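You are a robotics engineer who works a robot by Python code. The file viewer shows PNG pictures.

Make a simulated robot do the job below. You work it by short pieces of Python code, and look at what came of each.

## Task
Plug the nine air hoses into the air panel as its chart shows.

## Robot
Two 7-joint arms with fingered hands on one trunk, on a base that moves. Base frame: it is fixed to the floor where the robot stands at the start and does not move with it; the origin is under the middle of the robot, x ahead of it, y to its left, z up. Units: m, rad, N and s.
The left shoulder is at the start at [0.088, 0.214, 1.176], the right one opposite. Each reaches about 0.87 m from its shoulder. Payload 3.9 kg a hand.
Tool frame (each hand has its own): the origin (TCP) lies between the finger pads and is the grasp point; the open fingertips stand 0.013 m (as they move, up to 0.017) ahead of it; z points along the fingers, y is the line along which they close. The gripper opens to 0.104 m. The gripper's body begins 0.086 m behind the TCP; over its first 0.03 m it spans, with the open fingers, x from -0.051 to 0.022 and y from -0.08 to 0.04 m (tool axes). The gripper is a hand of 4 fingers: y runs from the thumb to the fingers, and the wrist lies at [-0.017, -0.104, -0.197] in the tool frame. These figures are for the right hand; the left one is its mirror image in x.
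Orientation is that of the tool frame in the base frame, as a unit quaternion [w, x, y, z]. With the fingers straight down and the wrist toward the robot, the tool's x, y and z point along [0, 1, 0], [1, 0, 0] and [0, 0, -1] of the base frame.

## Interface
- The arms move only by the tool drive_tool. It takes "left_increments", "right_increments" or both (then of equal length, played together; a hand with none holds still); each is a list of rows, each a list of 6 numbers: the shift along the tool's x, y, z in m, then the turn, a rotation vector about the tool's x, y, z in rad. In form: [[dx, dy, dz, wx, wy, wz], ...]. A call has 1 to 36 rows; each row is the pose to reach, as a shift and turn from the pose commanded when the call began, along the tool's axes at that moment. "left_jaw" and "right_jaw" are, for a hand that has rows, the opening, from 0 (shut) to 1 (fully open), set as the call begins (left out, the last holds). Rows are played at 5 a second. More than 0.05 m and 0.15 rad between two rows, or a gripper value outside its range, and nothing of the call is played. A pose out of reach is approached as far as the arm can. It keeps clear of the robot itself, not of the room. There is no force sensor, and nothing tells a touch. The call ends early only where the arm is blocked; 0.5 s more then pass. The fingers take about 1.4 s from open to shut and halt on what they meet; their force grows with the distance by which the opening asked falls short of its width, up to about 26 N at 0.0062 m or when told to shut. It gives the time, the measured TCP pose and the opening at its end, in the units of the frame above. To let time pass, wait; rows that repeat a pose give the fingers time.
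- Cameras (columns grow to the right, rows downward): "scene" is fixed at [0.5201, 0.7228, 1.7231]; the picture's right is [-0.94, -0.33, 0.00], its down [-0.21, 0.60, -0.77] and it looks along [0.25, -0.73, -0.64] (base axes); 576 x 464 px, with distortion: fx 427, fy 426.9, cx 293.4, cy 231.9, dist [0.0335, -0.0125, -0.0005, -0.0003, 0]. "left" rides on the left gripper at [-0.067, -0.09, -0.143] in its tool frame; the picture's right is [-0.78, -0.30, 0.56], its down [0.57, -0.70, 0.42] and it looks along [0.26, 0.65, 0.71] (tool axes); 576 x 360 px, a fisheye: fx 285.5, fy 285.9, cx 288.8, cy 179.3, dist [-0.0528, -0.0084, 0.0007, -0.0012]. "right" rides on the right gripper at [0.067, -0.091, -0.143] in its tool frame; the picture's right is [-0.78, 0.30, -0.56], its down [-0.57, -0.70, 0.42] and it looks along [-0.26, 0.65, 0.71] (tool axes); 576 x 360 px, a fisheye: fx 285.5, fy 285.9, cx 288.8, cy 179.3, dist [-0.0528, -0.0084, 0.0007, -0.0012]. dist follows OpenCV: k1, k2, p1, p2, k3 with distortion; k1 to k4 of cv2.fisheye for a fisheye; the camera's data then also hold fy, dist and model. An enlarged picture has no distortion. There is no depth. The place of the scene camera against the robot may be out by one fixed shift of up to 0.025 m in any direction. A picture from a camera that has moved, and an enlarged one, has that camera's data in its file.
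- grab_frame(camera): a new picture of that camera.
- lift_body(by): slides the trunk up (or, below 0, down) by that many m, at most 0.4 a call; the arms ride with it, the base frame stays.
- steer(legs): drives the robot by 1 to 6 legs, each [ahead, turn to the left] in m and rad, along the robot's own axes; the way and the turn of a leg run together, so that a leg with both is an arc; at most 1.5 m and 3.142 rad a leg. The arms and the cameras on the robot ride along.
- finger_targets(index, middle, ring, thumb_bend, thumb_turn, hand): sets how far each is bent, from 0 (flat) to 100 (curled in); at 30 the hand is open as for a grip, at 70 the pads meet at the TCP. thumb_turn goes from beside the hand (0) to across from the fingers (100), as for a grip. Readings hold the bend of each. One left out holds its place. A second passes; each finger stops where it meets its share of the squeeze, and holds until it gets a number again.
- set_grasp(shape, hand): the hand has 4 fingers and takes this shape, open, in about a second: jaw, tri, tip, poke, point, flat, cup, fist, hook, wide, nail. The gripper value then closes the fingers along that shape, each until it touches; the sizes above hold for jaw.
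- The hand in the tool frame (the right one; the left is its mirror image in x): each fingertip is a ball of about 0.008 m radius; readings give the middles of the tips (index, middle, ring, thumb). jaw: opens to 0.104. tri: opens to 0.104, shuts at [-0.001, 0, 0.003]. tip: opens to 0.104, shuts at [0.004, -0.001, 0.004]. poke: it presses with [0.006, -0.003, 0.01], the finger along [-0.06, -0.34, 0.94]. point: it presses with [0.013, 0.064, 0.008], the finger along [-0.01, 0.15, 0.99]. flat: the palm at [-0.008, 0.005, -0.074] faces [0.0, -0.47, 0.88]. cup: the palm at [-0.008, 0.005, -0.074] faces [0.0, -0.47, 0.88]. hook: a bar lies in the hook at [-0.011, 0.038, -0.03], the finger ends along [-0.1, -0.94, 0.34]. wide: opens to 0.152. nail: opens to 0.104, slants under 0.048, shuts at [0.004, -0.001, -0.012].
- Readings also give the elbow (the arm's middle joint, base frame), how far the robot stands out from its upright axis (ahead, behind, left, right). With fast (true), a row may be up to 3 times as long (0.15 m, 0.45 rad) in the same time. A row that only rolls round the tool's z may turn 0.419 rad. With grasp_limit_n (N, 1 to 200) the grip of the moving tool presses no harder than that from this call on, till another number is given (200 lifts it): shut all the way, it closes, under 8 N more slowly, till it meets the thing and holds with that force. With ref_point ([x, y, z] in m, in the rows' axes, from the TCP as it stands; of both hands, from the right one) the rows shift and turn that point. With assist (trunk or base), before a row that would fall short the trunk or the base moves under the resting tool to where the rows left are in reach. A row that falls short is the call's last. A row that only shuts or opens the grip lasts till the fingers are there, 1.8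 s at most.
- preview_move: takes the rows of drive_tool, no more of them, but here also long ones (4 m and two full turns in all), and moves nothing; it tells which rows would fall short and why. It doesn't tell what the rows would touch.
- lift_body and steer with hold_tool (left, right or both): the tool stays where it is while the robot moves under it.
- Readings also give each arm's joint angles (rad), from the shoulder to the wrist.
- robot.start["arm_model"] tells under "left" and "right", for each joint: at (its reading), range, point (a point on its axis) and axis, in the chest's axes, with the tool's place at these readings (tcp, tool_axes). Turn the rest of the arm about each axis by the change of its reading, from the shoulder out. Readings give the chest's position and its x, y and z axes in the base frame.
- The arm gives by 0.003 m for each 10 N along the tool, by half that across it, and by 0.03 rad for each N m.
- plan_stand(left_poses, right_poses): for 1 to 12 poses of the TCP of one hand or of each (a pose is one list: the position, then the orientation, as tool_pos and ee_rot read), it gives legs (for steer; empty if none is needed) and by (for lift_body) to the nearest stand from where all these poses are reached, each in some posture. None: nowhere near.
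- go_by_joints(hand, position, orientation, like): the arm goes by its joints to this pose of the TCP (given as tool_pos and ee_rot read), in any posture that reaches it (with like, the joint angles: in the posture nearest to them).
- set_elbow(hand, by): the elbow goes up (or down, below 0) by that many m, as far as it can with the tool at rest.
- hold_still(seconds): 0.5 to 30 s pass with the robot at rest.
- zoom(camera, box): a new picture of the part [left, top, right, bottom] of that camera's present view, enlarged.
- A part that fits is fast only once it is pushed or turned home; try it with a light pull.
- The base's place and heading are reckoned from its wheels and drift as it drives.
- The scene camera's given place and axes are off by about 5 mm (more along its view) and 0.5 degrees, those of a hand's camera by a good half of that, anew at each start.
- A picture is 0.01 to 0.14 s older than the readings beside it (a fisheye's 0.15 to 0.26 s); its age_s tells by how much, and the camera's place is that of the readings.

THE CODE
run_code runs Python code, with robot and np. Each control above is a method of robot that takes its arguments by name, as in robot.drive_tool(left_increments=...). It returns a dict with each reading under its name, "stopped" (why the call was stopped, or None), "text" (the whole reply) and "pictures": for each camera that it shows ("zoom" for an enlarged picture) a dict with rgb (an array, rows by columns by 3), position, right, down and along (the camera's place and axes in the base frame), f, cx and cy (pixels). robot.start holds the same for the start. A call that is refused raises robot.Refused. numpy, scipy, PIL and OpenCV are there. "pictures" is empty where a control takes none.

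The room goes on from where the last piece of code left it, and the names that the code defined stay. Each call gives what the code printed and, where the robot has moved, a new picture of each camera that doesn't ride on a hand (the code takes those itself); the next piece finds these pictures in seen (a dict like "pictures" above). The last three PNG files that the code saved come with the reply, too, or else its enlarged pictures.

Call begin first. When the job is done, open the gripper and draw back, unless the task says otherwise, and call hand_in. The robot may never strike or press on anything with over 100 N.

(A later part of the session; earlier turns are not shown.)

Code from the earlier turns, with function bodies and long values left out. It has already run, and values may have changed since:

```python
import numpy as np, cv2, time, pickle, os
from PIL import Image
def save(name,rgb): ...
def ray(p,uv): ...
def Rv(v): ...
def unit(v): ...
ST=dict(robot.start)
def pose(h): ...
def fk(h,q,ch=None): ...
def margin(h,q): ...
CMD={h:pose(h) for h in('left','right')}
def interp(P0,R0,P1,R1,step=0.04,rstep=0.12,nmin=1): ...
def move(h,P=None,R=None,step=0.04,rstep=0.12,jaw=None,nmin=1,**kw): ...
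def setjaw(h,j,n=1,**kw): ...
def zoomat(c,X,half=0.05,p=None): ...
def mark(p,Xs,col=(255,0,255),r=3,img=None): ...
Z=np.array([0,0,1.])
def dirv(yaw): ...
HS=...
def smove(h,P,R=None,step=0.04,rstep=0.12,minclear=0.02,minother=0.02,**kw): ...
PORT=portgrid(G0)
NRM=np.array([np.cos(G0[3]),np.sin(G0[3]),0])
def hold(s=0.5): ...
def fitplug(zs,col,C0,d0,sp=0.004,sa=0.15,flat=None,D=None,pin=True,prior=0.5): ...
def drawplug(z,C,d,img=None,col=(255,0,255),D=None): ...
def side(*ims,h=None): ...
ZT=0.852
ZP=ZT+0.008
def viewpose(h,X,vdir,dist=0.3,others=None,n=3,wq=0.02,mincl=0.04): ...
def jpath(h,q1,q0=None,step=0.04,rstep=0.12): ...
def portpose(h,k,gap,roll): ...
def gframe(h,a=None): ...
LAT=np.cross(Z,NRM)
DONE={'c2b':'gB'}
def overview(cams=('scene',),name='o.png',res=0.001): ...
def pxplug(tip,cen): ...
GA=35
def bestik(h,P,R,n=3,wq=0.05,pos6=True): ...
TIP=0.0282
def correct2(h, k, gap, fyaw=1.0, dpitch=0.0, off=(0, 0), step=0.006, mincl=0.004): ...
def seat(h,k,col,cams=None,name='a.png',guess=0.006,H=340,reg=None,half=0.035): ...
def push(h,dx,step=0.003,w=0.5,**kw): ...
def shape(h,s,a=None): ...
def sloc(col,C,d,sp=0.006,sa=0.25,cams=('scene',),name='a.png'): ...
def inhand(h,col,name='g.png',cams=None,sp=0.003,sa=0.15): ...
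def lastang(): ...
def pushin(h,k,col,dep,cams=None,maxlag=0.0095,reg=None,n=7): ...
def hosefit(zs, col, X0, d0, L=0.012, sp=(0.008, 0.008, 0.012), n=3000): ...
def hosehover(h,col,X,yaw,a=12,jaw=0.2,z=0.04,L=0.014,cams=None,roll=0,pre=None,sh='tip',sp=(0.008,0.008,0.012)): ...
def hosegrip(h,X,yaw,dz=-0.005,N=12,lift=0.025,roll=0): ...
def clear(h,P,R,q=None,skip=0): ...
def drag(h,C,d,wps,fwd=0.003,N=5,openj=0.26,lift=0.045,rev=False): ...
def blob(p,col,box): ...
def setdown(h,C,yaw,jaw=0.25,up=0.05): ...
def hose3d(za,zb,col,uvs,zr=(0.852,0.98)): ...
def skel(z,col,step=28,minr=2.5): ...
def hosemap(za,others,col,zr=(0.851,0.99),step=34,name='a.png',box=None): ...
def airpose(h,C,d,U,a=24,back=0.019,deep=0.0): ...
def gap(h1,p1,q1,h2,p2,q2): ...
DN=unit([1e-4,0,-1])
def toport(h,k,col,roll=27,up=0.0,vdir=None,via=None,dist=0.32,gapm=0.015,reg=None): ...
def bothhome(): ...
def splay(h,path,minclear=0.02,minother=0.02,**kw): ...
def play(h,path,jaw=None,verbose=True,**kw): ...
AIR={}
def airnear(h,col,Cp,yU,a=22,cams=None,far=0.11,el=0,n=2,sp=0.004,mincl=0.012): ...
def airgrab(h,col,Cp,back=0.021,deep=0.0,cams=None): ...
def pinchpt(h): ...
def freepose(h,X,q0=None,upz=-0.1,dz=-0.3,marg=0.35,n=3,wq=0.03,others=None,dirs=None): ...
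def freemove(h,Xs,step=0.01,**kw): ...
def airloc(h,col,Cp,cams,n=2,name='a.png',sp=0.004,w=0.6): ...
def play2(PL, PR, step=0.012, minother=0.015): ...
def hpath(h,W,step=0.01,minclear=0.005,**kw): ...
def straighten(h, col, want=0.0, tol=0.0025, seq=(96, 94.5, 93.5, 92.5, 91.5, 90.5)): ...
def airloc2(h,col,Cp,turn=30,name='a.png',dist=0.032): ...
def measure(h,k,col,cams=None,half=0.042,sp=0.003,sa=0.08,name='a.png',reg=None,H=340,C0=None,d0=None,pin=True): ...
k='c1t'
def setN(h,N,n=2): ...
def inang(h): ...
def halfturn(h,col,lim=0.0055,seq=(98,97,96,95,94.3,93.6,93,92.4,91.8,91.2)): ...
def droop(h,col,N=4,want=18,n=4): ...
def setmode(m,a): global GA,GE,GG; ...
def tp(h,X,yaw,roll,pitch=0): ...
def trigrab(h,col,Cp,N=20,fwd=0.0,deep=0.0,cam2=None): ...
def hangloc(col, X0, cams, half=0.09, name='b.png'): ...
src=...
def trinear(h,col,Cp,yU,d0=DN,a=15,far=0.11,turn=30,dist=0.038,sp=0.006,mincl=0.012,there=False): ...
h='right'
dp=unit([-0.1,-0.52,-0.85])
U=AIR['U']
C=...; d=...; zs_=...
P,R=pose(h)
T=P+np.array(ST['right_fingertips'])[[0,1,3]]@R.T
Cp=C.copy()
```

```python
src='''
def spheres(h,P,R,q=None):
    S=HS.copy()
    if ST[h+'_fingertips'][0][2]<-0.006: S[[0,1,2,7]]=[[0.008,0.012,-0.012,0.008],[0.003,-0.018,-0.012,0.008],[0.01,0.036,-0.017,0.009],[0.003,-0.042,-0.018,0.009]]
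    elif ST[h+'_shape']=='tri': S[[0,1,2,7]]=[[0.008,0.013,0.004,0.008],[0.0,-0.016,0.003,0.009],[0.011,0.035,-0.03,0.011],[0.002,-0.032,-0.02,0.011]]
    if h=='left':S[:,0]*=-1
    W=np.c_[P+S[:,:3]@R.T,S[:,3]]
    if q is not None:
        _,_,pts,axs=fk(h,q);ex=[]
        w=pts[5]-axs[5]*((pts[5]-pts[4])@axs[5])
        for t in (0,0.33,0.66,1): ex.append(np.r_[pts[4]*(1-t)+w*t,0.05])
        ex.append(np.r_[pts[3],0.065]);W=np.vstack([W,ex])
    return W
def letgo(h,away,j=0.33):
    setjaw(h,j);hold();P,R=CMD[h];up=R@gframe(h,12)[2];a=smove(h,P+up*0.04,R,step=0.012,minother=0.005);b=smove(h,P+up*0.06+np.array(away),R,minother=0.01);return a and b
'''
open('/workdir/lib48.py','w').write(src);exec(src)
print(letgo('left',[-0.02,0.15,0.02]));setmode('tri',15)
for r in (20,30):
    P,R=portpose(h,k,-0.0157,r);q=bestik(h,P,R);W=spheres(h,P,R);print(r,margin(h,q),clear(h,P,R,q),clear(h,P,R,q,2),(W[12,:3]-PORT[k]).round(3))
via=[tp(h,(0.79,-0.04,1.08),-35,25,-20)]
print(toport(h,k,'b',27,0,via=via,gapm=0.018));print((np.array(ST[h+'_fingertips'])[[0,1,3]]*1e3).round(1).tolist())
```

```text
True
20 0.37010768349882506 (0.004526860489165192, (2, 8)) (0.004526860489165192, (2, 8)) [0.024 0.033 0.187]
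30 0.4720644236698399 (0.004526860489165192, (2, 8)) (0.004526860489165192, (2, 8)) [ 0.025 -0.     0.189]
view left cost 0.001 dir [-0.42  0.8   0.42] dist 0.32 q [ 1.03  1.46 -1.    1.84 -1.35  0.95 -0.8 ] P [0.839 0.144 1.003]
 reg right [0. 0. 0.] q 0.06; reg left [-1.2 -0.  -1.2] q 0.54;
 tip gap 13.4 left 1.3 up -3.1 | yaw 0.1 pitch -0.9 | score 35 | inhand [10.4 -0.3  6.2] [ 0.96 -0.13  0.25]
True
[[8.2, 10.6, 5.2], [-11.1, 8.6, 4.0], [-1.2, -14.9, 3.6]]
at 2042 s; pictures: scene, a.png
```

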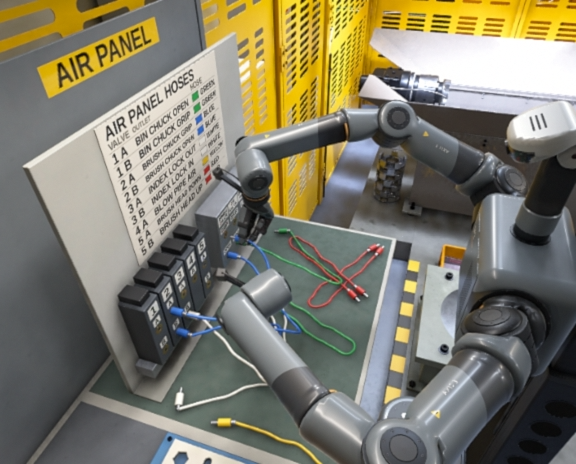

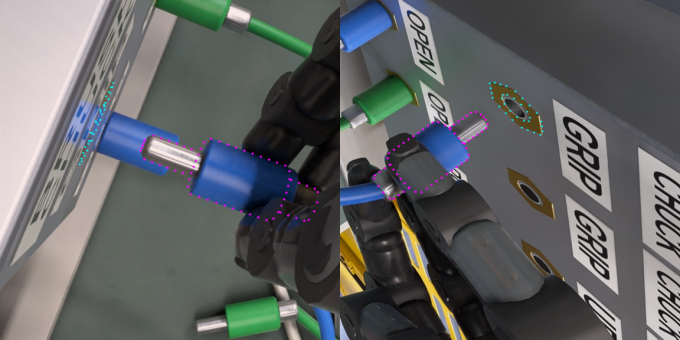

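```python
correct2(h,k,0.007,dpitch=lastang()[1]-1.0);hold();measure(h,k,'b',name=None)
correct2(h,k,0.003,fyaw=0);hold();measure(h,k,'b',half=0.03)
```

```text
clear 0.033 (2, 0) home 0.010 (2, 0)
 reg right [0. 0. 0.] q 0.05; reg left [-1.   0.1 -1.2] q 0.54;
 tip gap 10.1 left 0.1 up 0.3 | yaw -0.1 pitch 1.1 | score 32 | inhand [ 7.1 -1.5  4.7] [ 0.96 -0.13  0.24]
 clear 0.026 (2, 0) home 0.007 (2, 0)
 reg right [0. 0. 0.] q 0.01; reg left [-1.1  0.1 -1.3] q 0.47;
 tip gap -0.9 left -1.7 up -0.7 | yaw 0.1 pitch 0.4 | score 36 | inhand [11.7  0.8  6. ] [ 0.96 -0.12  0.25]
at 2044 s; pictures: scene, a.png
```

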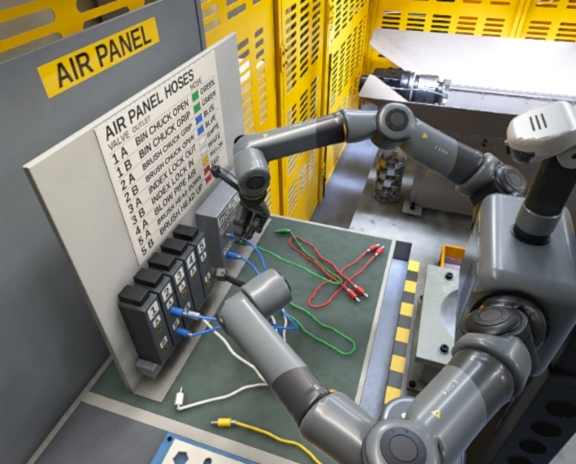

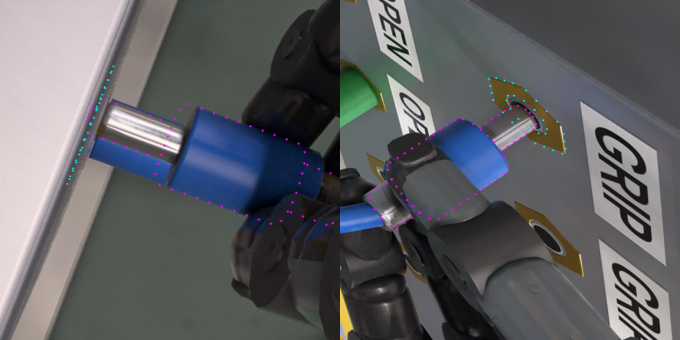

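```python
import time
import re
src={}
for i in range(0,60):
    try: t=open(f'/workdir/lib{i}.py').read()
    except: continue
    parts=re.split(r'(?m)^(?=def )',t)
    for p in parts:
        m=re.match(r'def (\w+)',p)
        if m: src[m.group(1)]=(i,p)
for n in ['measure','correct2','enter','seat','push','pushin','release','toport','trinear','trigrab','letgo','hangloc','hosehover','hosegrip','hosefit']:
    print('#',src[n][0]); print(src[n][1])
```

```text
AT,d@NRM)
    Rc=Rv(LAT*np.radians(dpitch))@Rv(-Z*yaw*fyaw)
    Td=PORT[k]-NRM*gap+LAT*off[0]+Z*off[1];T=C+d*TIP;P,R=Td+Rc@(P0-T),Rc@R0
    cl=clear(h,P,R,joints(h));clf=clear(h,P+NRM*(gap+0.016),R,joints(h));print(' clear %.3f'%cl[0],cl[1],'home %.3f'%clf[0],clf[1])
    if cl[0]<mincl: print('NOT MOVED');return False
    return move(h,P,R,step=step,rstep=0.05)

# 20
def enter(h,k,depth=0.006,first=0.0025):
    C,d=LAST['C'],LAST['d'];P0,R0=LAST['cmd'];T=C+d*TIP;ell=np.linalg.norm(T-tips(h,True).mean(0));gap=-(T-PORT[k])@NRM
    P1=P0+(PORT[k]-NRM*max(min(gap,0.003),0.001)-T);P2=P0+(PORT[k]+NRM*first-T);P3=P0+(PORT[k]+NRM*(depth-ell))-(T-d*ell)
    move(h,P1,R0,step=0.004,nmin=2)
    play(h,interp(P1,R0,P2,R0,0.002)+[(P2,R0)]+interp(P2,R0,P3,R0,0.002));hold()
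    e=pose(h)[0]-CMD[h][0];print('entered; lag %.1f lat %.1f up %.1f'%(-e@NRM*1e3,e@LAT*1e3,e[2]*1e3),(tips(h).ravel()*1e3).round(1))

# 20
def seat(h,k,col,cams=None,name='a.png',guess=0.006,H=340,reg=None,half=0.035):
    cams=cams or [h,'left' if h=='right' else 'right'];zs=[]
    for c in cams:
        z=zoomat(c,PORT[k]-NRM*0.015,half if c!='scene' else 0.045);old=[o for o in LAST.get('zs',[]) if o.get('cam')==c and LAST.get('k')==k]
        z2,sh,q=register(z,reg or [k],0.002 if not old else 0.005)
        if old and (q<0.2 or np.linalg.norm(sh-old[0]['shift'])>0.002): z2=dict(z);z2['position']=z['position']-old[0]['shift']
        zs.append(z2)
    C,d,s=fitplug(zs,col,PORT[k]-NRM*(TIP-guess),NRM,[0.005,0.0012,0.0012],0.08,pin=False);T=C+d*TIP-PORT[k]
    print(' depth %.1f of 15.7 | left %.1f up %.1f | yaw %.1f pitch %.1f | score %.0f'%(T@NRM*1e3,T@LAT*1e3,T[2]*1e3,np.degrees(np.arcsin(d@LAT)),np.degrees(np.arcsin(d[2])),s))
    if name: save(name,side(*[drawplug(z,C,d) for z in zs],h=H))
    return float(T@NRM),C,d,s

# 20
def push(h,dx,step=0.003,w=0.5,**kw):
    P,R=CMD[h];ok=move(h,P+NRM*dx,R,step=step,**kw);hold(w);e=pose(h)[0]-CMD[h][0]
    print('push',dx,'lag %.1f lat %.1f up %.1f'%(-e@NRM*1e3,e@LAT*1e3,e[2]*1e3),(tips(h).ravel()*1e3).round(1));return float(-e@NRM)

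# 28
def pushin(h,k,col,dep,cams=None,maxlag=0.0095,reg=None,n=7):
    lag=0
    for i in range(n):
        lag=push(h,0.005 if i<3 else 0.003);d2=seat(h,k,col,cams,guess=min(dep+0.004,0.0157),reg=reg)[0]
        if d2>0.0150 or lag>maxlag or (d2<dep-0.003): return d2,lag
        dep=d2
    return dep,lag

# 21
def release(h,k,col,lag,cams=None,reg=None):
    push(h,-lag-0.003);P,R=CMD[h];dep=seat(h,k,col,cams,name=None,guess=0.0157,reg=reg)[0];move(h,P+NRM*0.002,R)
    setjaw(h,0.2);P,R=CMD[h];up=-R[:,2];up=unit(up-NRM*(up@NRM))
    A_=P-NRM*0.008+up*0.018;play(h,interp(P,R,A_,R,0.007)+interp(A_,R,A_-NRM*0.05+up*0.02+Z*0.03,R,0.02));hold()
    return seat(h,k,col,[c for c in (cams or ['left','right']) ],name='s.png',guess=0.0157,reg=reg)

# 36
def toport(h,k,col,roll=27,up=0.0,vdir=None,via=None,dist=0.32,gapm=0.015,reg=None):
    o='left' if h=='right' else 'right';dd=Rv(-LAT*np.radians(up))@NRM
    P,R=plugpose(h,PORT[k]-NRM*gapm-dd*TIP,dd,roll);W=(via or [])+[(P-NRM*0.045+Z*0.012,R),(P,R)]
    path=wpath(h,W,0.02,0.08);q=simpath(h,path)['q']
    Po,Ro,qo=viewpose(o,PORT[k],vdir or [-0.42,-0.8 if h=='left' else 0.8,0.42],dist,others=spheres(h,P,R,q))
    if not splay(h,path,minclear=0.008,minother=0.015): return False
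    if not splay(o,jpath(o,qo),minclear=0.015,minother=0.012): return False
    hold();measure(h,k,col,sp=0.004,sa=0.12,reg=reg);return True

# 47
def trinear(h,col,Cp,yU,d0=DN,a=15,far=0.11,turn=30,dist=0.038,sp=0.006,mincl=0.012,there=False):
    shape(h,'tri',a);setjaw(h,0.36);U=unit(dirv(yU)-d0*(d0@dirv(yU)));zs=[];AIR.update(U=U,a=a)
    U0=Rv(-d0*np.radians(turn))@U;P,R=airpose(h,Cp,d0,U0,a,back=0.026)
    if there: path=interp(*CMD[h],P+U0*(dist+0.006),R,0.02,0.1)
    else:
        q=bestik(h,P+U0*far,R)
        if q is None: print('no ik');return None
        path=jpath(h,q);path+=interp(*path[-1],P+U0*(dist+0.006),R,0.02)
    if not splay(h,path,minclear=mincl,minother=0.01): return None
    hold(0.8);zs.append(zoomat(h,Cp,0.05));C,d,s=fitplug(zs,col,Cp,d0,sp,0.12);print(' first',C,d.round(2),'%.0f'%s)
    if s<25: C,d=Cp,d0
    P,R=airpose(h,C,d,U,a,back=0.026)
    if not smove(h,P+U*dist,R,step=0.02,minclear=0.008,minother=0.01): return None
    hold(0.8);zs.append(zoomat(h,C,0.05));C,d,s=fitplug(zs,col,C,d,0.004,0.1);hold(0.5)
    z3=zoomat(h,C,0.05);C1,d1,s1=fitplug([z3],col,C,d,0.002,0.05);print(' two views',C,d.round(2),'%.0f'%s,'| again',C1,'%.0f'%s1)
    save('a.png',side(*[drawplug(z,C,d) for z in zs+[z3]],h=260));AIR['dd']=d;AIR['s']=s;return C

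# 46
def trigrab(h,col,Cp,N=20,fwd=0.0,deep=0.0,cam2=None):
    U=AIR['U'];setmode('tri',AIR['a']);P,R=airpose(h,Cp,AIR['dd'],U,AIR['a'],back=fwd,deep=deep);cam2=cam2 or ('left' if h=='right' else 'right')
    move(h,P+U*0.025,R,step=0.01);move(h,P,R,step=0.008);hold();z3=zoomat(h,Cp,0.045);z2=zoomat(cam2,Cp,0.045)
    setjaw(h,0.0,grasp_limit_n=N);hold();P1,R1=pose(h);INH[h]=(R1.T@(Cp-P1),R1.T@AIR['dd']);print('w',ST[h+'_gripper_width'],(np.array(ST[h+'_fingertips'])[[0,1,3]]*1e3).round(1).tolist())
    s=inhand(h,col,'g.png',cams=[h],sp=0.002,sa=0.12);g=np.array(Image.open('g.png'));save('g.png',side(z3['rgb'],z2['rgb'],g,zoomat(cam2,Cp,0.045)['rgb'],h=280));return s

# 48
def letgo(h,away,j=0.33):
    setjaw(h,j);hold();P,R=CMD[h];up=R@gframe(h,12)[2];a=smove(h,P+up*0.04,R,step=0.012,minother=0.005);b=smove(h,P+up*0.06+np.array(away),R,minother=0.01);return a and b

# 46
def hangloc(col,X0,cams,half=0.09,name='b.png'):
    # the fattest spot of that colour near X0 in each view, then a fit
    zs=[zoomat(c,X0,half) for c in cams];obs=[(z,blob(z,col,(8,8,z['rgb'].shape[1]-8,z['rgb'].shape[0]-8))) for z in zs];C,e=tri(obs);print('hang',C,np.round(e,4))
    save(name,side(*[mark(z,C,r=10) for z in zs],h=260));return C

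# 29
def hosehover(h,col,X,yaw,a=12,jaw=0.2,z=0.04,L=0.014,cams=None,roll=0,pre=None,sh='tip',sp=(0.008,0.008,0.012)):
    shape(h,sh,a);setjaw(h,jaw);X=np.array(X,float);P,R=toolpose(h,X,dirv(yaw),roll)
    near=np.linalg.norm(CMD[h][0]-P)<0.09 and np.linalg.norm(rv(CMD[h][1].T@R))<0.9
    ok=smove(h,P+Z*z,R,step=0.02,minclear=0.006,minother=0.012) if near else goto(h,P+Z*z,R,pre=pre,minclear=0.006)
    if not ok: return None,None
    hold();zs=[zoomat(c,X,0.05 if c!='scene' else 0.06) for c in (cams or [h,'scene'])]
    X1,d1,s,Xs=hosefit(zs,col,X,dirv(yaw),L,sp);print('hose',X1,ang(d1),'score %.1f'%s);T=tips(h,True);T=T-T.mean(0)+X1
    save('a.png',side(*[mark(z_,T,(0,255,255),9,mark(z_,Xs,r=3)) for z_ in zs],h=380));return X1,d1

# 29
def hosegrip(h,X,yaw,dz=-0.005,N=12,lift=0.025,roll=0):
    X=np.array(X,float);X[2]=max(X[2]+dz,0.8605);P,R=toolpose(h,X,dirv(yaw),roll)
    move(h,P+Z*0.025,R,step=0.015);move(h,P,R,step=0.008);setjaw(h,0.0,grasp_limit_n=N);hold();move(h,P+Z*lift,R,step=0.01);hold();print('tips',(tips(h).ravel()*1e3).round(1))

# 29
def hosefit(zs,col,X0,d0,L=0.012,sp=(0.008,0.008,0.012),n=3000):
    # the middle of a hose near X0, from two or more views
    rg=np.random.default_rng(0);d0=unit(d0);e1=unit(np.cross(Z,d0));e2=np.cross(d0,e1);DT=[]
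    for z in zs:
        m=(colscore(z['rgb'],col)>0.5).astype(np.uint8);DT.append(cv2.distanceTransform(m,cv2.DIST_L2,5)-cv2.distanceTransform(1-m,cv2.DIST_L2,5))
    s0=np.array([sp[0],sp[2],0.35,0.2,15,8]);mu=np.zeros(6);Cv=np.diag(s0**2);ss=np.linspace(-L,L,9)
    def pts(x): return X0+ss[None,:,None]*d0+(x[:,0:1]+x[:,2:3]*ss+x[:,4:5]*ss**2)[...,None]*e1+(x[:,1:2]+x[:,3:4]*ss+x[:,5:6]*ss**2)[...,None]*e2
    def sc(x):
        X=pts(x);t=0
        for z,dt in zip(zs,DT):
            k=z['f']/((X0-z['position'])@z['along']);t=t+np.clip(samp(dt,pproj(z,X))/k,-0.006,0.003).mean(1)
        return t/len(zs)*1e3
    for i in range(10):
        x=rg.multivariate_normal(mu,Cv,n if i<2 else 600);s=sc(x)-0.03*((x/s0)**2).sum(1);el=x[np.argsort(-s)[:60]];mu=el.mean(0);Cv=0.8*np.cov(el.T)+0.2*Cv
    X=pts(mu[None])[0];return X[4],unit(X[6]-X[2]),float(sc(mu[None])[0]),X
at 2044 s; pictures: none, as the robot has not moved
```

```python
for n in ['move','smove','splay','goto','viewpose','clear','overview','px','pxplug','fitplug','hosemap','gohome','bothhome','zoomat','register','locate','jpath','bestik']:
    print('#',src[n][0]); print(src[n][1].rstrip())
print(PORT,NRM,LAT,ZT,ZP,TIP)
measure(h,k,'b',sp=0.002,sa=0.05)
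```

```text
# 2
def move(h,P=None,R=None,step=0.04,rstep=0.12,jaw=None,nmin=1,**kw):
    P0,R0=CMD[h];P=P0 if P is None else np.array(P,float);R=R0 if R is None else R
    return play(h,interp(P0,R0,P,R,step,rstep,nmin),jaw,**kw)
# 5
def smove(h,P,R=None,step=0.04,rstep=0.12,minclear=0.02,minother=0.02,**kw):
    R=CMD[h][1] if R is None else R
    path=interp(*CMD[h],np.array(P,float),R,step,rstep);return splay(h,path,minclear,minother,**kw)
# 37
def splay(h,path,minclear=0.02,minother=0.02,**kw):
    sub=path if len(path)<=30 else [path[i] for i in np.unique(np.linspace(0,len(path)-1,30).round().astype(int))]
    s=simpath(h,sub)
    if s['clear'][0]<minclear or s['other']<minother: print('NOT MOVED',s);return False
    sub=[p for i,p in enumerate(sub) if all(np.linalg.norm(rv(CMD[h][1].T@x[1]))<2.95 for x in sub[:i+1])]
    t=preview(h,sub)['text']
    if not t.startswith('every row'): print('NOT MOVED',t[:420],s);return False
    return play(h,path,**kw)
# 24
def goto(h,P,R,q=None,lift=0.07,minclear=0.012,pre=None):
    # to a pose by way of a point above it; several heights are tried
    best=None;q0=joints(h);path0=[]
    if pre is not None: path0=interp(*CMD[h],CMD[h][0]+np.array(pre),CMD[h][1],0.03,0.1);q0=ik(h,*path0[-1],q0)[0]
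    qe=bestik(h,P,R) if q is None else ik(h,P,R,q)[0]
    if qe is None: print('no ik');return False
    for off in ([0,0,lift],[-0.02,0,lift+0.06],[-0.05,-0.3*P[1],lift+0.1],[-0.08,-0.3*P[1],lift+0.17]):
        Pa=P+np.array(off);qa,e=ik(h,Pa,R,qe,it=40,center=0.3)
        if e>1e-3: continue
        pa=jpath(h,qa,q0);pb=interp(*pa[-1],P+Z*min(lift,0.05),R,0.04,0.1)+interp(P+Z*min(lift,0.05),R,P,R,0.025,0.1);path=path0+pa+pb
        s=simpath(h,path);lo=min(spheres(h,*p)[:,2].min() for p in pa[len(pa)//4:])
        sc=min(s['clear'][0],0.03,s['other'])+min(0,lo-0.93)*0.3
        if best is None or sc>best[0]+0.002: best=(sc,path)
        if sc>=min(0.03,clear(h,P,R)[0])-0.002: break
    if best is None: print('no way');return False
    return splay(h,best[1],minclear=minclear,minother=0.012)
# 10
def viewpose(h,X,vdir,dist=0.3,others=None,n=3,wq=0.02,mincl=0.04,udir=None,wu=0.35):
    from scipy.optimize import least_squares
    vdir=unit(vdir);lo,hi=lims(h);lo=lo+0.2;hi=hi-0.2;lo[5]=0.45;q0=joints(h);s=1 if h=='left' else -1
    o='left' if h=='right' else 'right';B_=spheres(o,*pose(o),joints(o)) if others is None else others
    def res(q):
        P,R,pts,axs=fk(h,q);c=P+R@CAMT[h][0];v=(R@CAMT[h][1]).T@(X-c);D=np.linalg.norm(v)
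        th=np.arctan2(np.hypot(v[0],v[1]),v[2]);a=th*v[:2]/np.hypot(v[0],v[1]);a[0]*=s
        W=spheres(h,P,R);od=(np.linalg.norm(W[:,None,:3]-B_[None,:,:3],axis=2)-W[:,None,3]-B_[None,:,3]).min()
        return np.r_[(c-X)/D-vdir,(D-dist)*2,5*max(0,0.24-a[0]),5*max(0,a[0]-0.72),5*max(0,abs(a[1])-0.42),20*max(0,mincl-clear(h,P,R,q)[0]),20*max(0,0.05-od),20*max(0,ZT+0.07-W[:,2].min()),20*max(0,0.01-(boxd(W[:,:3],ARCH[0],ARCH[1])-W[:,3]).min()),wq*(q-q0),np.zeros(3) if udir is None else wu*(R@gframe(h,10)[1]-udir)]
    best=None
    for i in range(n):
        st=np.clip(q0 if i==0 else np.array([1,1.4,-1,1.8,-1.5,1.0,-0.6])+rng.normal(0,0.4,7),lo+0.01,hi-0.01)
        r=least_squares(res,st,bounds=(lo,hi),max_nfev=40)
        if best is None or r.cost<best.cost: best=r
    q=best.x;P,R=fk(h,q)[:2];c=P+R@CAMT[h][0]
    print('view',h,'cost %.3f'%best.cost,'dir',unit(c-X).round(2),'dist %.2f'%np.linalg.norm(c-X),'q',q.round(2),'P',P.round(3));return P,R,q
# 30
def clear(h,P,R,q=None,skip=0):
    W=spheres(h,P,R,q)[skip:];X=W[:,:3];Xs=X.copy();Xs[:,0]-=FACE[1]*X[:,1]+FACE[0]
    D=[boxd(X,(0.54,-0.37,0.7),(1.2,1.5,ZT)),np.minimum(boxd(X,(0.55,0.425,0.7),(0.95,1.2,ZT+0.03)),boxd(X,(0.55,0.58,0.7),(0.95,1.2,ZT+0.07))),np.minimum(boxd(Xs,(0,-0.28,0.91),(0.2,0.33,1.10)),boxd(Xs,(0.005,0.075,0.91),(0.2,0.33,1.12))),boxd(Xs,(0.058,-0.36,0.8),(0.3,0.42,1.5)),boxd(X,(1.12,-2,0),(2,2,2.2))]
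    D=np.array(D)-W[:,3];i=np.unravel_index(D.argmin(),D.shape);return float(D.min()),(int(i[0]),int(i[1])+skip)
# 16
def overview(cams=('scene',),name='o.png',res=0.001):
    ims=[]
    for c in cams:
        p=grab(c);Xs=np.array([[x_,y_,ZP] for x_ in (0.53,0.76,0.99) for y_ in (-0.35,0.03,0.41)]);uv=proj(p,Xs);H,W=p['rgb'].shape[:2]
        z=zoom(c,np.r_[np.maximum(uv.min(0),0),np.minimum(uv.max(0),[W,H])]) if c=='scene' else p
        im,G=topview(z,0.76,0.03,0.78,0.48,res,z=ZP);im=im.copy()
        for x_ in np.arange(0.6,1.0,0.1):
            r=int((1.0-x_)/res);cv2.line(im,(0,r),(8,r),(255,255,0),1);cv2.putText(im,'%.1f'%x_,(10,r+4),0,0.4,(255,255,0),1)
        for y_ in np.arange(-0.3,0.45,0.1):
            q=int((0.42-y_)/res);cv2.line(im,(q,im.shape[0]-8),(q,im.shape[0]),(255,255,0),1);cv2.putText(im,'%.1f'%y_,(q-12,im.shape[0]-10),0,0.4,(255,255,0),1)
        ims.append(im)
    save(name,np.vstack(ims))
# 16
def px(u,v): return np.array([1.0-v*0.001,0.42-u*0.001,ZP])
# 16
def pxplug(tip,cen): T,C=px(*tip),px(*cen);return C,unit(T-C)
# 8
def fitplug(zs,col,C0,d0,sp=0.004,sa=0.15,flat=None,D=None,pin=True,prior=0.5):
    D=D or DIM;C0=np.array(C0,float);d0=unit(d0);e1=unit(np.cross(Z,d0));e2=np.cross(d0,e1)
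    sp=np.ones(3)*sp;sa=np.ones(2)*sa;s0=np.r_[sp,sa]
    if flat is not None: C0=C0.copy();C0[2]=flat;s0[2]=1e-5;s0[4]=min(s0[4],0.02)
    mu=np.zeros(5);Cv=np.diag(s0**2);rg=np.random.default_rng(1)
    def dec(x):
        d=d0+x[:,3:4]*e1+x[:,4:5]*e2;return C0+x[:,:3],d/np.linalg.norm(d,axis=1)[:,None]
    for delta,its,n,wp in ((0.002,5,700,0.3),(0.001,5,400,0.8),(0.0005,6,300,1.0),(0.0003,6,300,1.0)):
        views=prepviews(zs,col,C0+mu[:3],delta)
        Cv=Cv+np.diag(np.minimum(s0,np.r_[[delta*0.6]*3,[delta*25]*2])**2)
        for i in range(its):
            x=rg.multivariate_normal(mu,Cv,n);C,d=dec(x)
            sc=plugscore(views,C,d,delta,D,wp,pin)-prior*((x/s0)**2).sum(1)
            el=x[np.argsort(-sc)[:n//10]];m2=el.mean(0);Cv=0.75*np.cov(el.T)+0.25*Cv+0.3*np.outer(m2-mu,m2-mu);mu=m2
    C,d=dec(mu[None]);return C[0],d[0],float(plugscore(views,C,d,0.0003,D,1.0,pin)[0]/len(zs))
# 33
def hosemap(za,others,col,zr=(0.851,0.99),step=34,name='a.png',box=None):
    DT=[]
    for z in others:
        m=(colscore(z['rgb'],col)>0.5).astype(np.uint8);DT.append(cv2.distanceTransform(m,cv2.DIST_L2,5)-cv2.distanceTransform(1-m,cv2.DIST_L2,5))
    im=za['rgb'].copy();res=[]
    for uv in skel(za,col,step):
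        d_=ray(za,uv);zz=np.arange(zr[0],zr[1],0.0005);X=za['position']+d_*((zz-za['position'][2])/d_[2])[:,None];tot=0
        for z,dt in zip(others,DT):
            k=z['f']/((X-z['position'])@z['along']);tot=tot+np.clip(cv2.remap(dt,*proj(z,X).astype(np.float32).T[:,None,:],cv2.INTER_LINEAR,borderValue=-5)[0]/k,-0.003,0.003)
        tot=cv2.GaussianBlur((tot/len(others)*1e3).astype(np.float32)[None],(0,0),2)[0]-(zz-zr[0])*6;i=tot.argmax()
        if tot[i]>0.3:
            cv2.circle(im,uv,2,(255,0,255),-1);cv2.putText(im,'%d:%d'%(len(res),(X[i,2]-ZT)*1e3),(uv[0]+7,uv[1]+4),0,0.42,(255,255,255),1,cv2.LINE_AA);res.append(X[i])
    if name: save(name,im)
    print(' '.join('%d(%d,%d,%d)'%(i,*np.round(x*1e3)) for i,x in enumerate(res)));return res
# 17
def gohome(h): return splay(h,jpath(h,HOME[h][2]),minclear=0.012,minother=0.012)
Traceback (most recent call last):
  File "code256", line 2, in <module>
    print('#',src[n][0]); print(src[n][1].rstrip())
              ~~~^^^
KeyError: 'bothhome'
at 2044 s; pictures: none, as the robot has not moved
```

```python
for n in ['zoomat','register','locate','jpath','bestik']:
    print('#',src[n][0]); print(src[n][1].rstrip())
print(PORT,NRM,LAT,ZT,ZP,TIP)
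measure(h,k,'b',sp=0.002,sa=0.05,H=420)
```

```text
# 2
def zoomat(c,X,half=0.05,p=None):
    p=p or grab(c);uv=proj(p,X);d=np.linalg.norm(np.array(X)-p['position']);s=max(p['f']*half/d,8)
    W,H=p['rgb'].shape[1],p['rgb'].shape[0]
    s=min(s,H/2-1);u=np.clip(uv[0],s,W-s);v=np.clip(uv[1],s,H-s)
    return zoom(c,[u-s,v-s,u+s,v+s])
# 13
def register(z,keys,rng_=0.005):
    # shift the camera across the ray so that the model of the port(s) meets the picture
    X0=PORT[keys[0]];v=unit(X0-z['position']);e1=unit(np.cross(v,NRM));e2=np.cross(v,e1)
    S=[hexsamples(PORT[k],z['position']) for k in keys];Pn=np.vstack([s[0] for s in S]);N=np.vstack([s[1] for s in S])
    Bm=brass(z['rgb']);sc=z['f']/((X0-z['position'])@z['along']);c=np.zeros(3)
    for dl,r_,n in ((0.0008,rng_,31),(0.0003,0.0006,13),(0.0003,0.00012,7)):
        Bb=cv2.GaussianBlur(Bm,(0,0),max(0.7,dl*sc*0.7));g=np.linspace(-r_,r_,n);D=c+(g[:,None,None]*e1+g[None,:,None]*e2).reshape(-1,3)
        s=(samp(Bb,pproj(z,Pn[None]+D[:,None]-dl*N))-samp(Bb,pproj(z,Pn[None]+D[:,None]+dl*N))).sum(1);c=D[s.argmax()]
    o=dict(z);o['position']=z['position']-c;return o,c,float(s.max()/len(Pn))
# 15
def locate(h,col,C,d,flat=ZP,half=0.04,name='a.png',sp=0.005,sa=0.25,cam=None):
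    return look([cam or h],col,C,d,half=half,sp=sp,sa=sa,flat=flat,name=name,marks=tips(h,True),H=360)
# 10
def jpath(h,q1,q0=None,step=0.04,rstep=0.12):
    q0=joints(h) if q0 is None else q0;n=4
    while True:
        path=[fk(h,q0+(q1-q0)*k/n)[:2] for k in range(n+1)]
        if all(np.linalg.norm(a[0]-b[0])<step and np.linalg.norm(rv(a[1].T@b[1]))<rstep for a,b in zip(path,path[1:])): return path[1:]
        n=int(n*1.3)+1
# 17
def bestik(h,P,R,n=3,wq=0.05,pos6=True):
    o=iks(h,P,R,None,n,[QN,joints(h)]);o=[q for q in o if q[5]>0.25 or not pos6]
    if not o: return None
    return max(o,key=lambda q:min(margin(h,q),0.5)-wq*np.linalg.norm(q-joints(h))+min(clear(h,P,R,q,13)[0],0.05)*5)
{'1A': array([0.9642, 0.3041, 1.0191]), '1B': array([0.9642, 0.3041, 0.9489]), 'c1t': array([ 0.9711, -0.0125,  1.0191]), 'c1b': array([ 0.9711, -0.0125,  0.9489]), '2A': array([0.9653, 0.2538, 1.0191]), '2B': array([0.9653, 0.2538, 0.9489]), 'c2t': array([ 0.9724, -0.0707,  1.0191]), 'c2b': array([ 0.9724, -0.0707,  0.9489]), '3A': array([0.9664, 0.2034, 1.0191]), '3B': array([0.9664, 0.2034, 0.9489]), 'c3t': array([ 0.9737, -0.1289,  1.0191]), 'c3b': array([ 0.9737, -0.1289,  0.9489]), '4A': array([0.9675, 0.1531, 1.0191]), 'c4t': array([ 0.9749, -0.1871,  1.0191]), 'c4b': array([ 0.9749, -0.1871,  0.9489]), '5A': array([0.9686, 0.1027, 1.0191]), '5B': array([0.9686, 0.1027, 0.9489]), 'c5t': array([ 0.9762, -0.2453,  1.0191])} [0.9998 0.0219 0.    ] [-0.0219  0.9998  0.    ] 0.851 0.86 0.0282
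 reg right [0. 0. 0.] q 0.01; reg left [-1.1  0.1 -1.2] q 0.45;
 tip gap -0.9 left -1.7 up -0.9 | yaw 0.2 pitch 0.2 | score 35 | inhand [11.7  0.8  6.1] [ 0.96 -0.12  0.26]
at 2044 s; pictures: a.png
```

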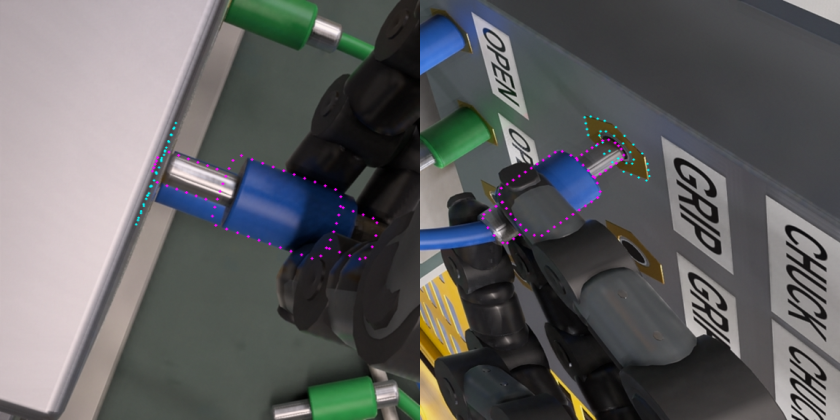

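```python
P,R=CMD[h];move(h,P+LAT*0.0007+Z*0.0004,R)
lag=push(h,0.004,step=0.002)
dep=seat(h,k,'b',cams=['left'],guess=0.004,H=400)[0]
a=np.array(Image.open('a.png'));save('a.png',side(a,zoomat('right',PORT[k]-NRM*0.015,0.035)['rgb'],h=400))
```

```text
push 0.004 lag -0.8 lat -0.3 up 0.3 [  8.   11.1   4.5  -1.2 -14.9   3.6]
 depth 3.8 of 15.7 | left -0.5 up 0.1 | yaw -0.6 pitch 0.4 | score 21
at 2046 s; pictures: scene, a.png
```

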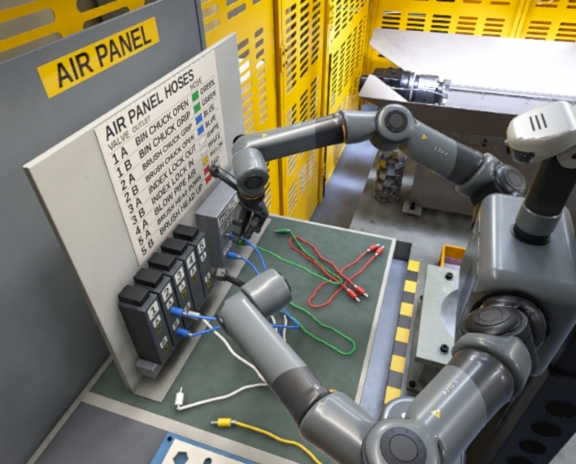

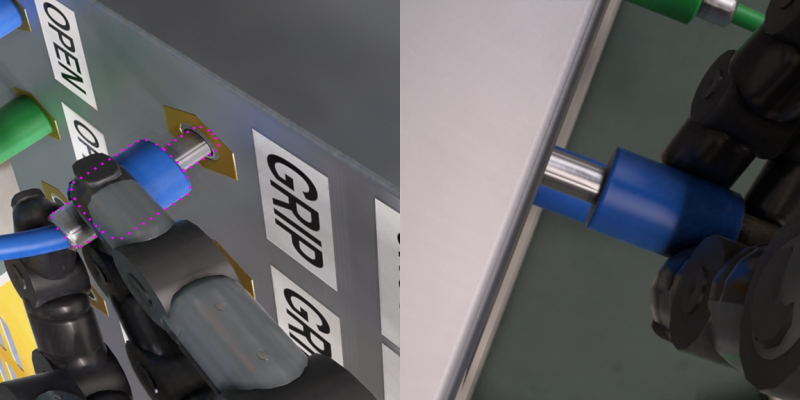

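```python
dep,lag=pushin(h,k,'b',dep,cams=['left'])
a=np.array(Image.open('a.png'));save('a.png',side(a,zoomat('right',PORT[k]-NRM*0.015,0.035)['rgb'],h=400))
```

```text
push 0.005 lag -0.7 lat -0.1 up 1.3 [  8.   11.1   4.5  -1.  -13.9   2.9]
 depth 7.9 of 15.7 | left -0.5 up 0.0 | yaw -0.9 pitch -0.5 | score 22
push 0.005 lag 1.3 lat -0.1 up 1.5 [  8.   11.1   4.5  -2.  -14.4   3.3]
 depth 10.8 of 15.7 | left -0.7 up -0.2 | yaw -0.7 pitch -1.2 | score 22
push 0.005 lag 5.7 lat 0.1 up 1.2 [  8.   11.1   4.5  -3.  -14.    2.2]
 depth 12.4 of 15.7 | left -1.2 up -0.6 | yaw -1.2 pitch -2.0 | score 22
push 0.003 lag 3.1 lat -0.5 up 0.9 [  8.   11.1   4.5  -3.  -14.    2.2]
 depth 27.7 of 15.7 | left -2.5 up 0.3 | yaw -2.7 pitch -1.9 | score 13
at 2052 s; pictures: scene, a.png
```

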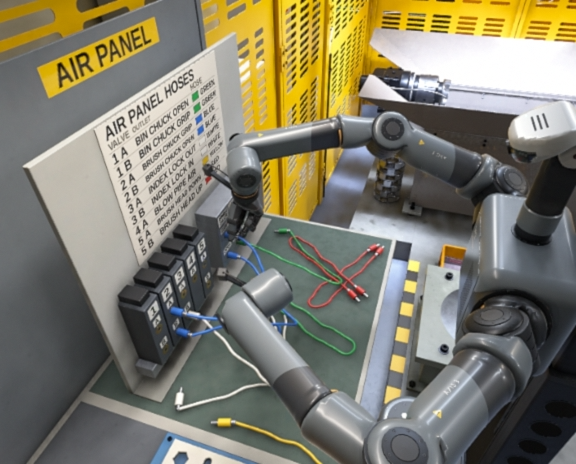

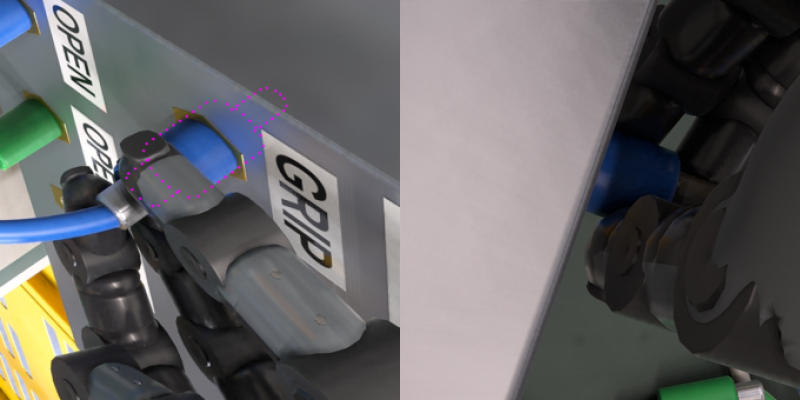

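```python
lag=push(h,0.002)
code='''
def release2(h,k,col,lag,jaw=0.33,pull=0.003):
    l2=push(h,-lag-pull);P,R=CMD[h];o='left' if h=='right' else 'right';z1=zoomat(o,PORT[k]-NRM*0.015,0.035);move(h,P+NRM*(pull-0.001),R)
    setjaw(h,jaw);hold();P,R=CMD[h];up=R@gframe(h)[2];up=unit(up-NRM*(up@NRM))
    A_=P-NRM*0.008+up*0.025;play(h,interp(P,R,A_,R,0.007)+interp(A_,R,A_-NRM*0.05+up*0.02+Z*0.03,R,0.02));hold()
    save('s.png',side(z1['rgb'],*[zoomat(c,PORT[k]-NRM*0.015,0.035)['rgb'] for c in (o,h)],h=330))
'''
open('/workdir/lib49.py','w').write(code);exec(code)
print(GA,ST['right_shape'])
release2(h,k,'b',lag);DONE['c1t']='bA'
```

```text
push 0.002 lag 4.7 lat -0.7 up 0.8 [  8.   11.1   4.5  -3.  -14.    2.2]
15 tri
push -0.007653536284163855 lag -1.0 lat 0.0 up 0.3 [  8.   11.1   4.5  -1.1 -13.8   2.4]
at 2059 s; pictures: scene, s.png
```

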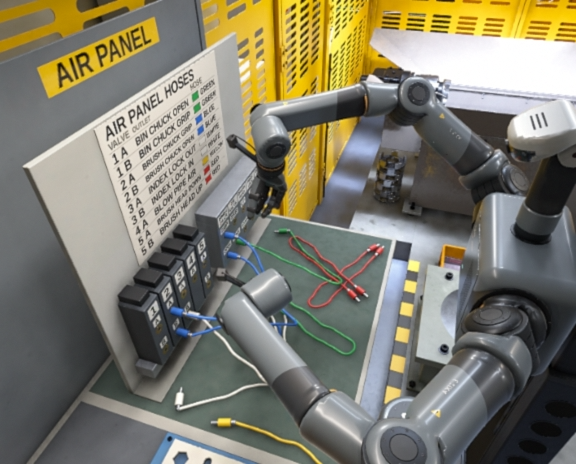

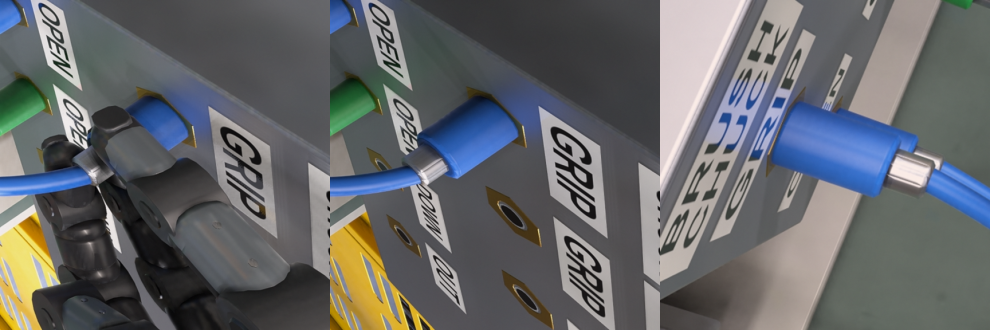

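```python
print(bothhome());overview();
save('b.png',zoomat('scene',np.array([0.8,0.08,0.92]),0.3)['rgb'])
```

```text
True True None
at 2067 s; pictures: scene, o.png, b.png
```

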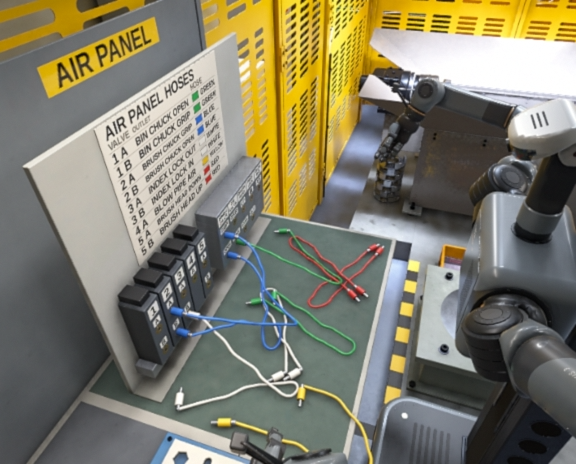

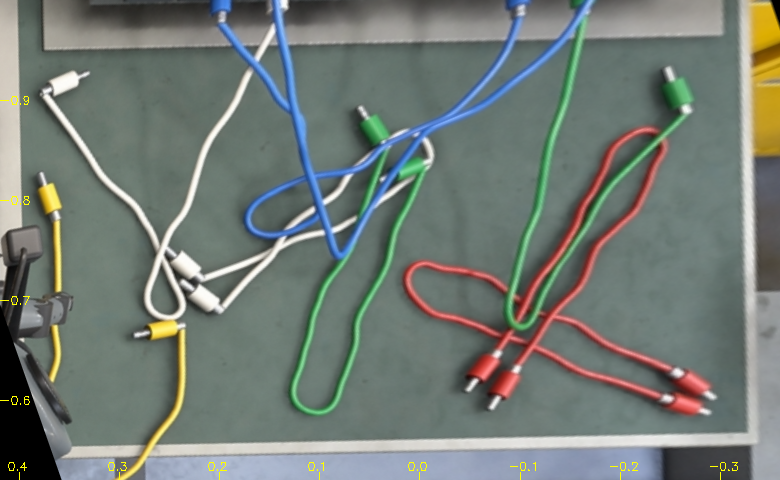

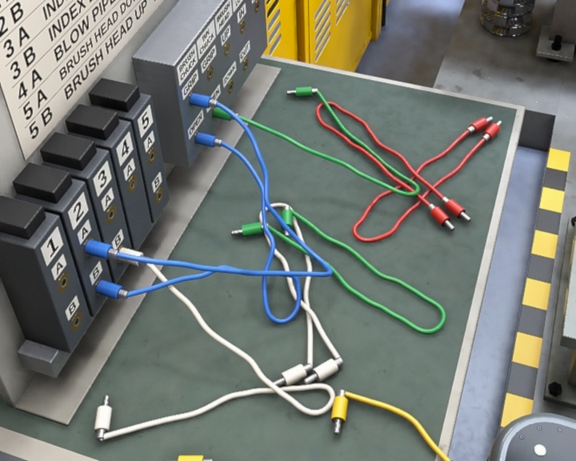

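```python
X=np.array([0.83,0.07,0.9])
P,R,q=viewpose('right',X,[-0.35,-0.55,0.75],0.36)
print(splay('right',jpath('right',q),minclear=0.015,minother=0.012));hold()
za=zoomat('right',X,0.2);zs_=zoomat('scene',X,0.22)
B=hosemap(za,[zs_],'b',zr=(0.851,1.04),step=30,name='a.png')
save('b.png',zs_['rgb'])
```

```text
view right cost 0.000 dir [-0.35 -0.55  0.76] dist 0.36 q [ 1.82  1.65 -1.79  2.16 -1.08  1.22 -1.59] P [ 0.636 -0.124  1.004]
True
0(963,-11,948) 1(942,18,980) 2(898,20,976) 3(857,121,862) 4(930,-11,950) 5(875,-5,954) 6(915,127,855) 7(863,20,982)
at 2071 s; pictures: scene, a.png, b.png
```

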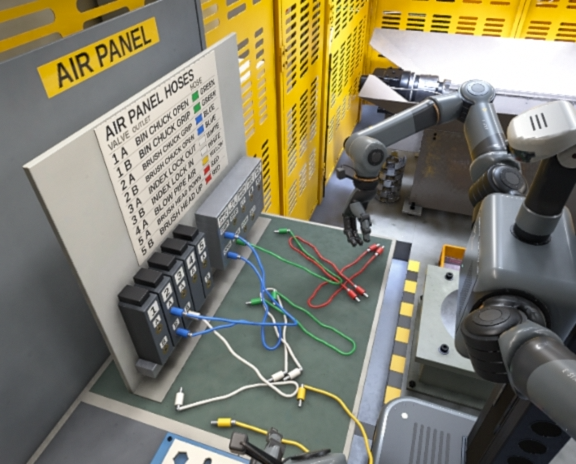

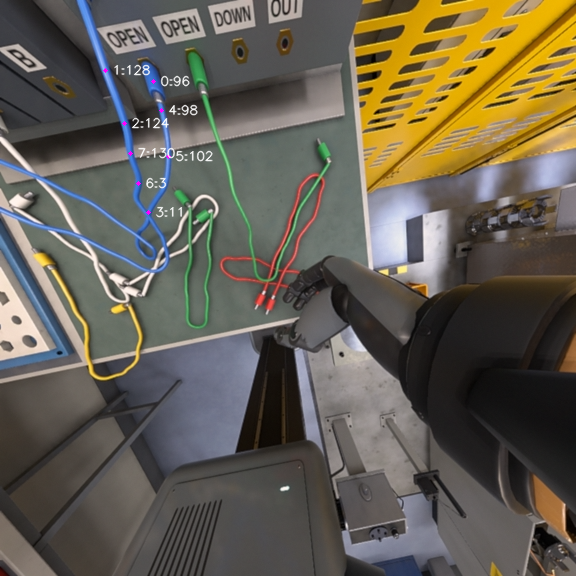

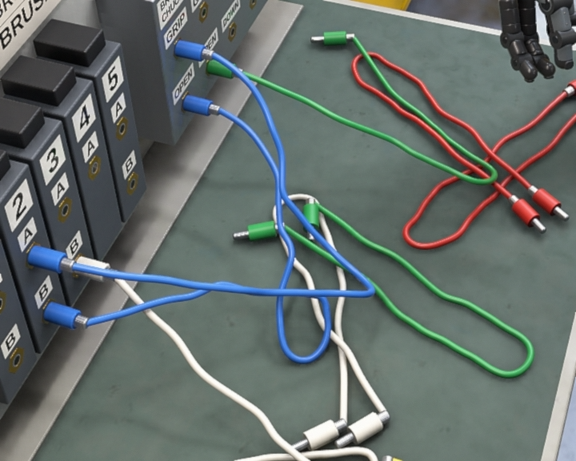

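```python
code='''
def curve3(za,pa,zb,pb,n=60,show=12):
    def rs(p,n):
        p=np.array(p,float);s=np.r_[0,np.cumsum(np.linalg.norm(np.diff(p,axis=0),axis=1))];t=np.linspace(0,s[-1],n);return np.c_[np.interp(t,s,p[:,0]),np.interp(t,s,p[:,1])]
    A=np.array([ray(za,u) for u in rs(pa,n)]);B=np.array([ray(zb,u) for u in rs(pb,n*3)]);A/=np.linalg.norm(A,axis=1)[:,None];B/=np.linalg.norm(B,axis=1)[:,None]
    w=zb['position']-za['position'];N=np.cross(A[:,None],B[None]);nn=np.linalg.norm(N,axis=2);E=np.abs(N@w)/nn;t=(np.cross(w,B)[None]*N).sum(2)/nn**2
    D=np.full(E.shape,1e9);D[0]=E[0]+np.arange(n*3)*1e-4;K=np.zeros(E.shape,int)
    for i in range(1,n):
        for j in range(n*3):
            lo=max(0,j-10);c=D[i-1,lo:j+1]+3e-5*(np.arange(lo,j+1)-(j-3))**2;m=c.argmin();D[i,j]=c[m]+E[i,j];K[i,j]=lo+m
    j=(D[-1]+np.arange(n*3)[::-1]*1e-4).argmin();X=[]
    for i in range(n-1,-1,-1): X.append(za['position']+A[i]*t[i,j]);j=K[i,j]
    X=np.array(X[::-1]);print(' '.join('(%d,%d,%d)'%tuple(np.round(x*1e3)) for x in X[np.linspace(0,n-1,show).astype(int)]));return X
'''
open('/workdir/lib49.py','a').write(code);exec(code)
bA3=curve3(za,[(82,0),(105,70),(125,124),(132,154),(138,195),(152,215),(165,245),(164,266),(150,271),(120,255),(60,228),(0,210)],zs_,[(222,58),(245,74),(268,110),(281,150),(284,190),(310,225),(350,262),(373,289),(340,294),(280,292),(200,287),(130,279)])
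bB3=curve3(za,[(162,110),(170,150),(162,190),(148,215),(137,238),(141,252),(152,255),(150,243),(130,228),(80,200),(0,160)],zs_,[(222,112),(255,140),(275,175),(284,215),(289,260),(280,310),(287,350),(308,360),(326,335),(322,300),(270,290),(215,285),(150,308),(90,323)])
print(sloc('g',*pxplug((361,108),(374,129))))
```

```text
(931,-17,1024) (919,-11,1017) (900,-7,1012) (881,3,998) (861,19,981) (838,52,952) (795,73,911) (739,105,902) (767,142,919) (800,169,941) (820,187,957) (834,205,975)
(931,-12,949) (906,-4,940) (877,14,933) (843,54,921) (815,104,905) (783,166,856) (808,130,889) (834,147,905) (855,163,919) (880,191,926) (900,214,930) (918,235,938)
plug [0.8689 0.0467 0.86  ] (36.2, 1.6) score 43.4
(array([0.8689, 0.0467, 0.86  ]), array([0.8064, 0.5907, 0.0281]))
at 2071 s; pictures: a.png
```

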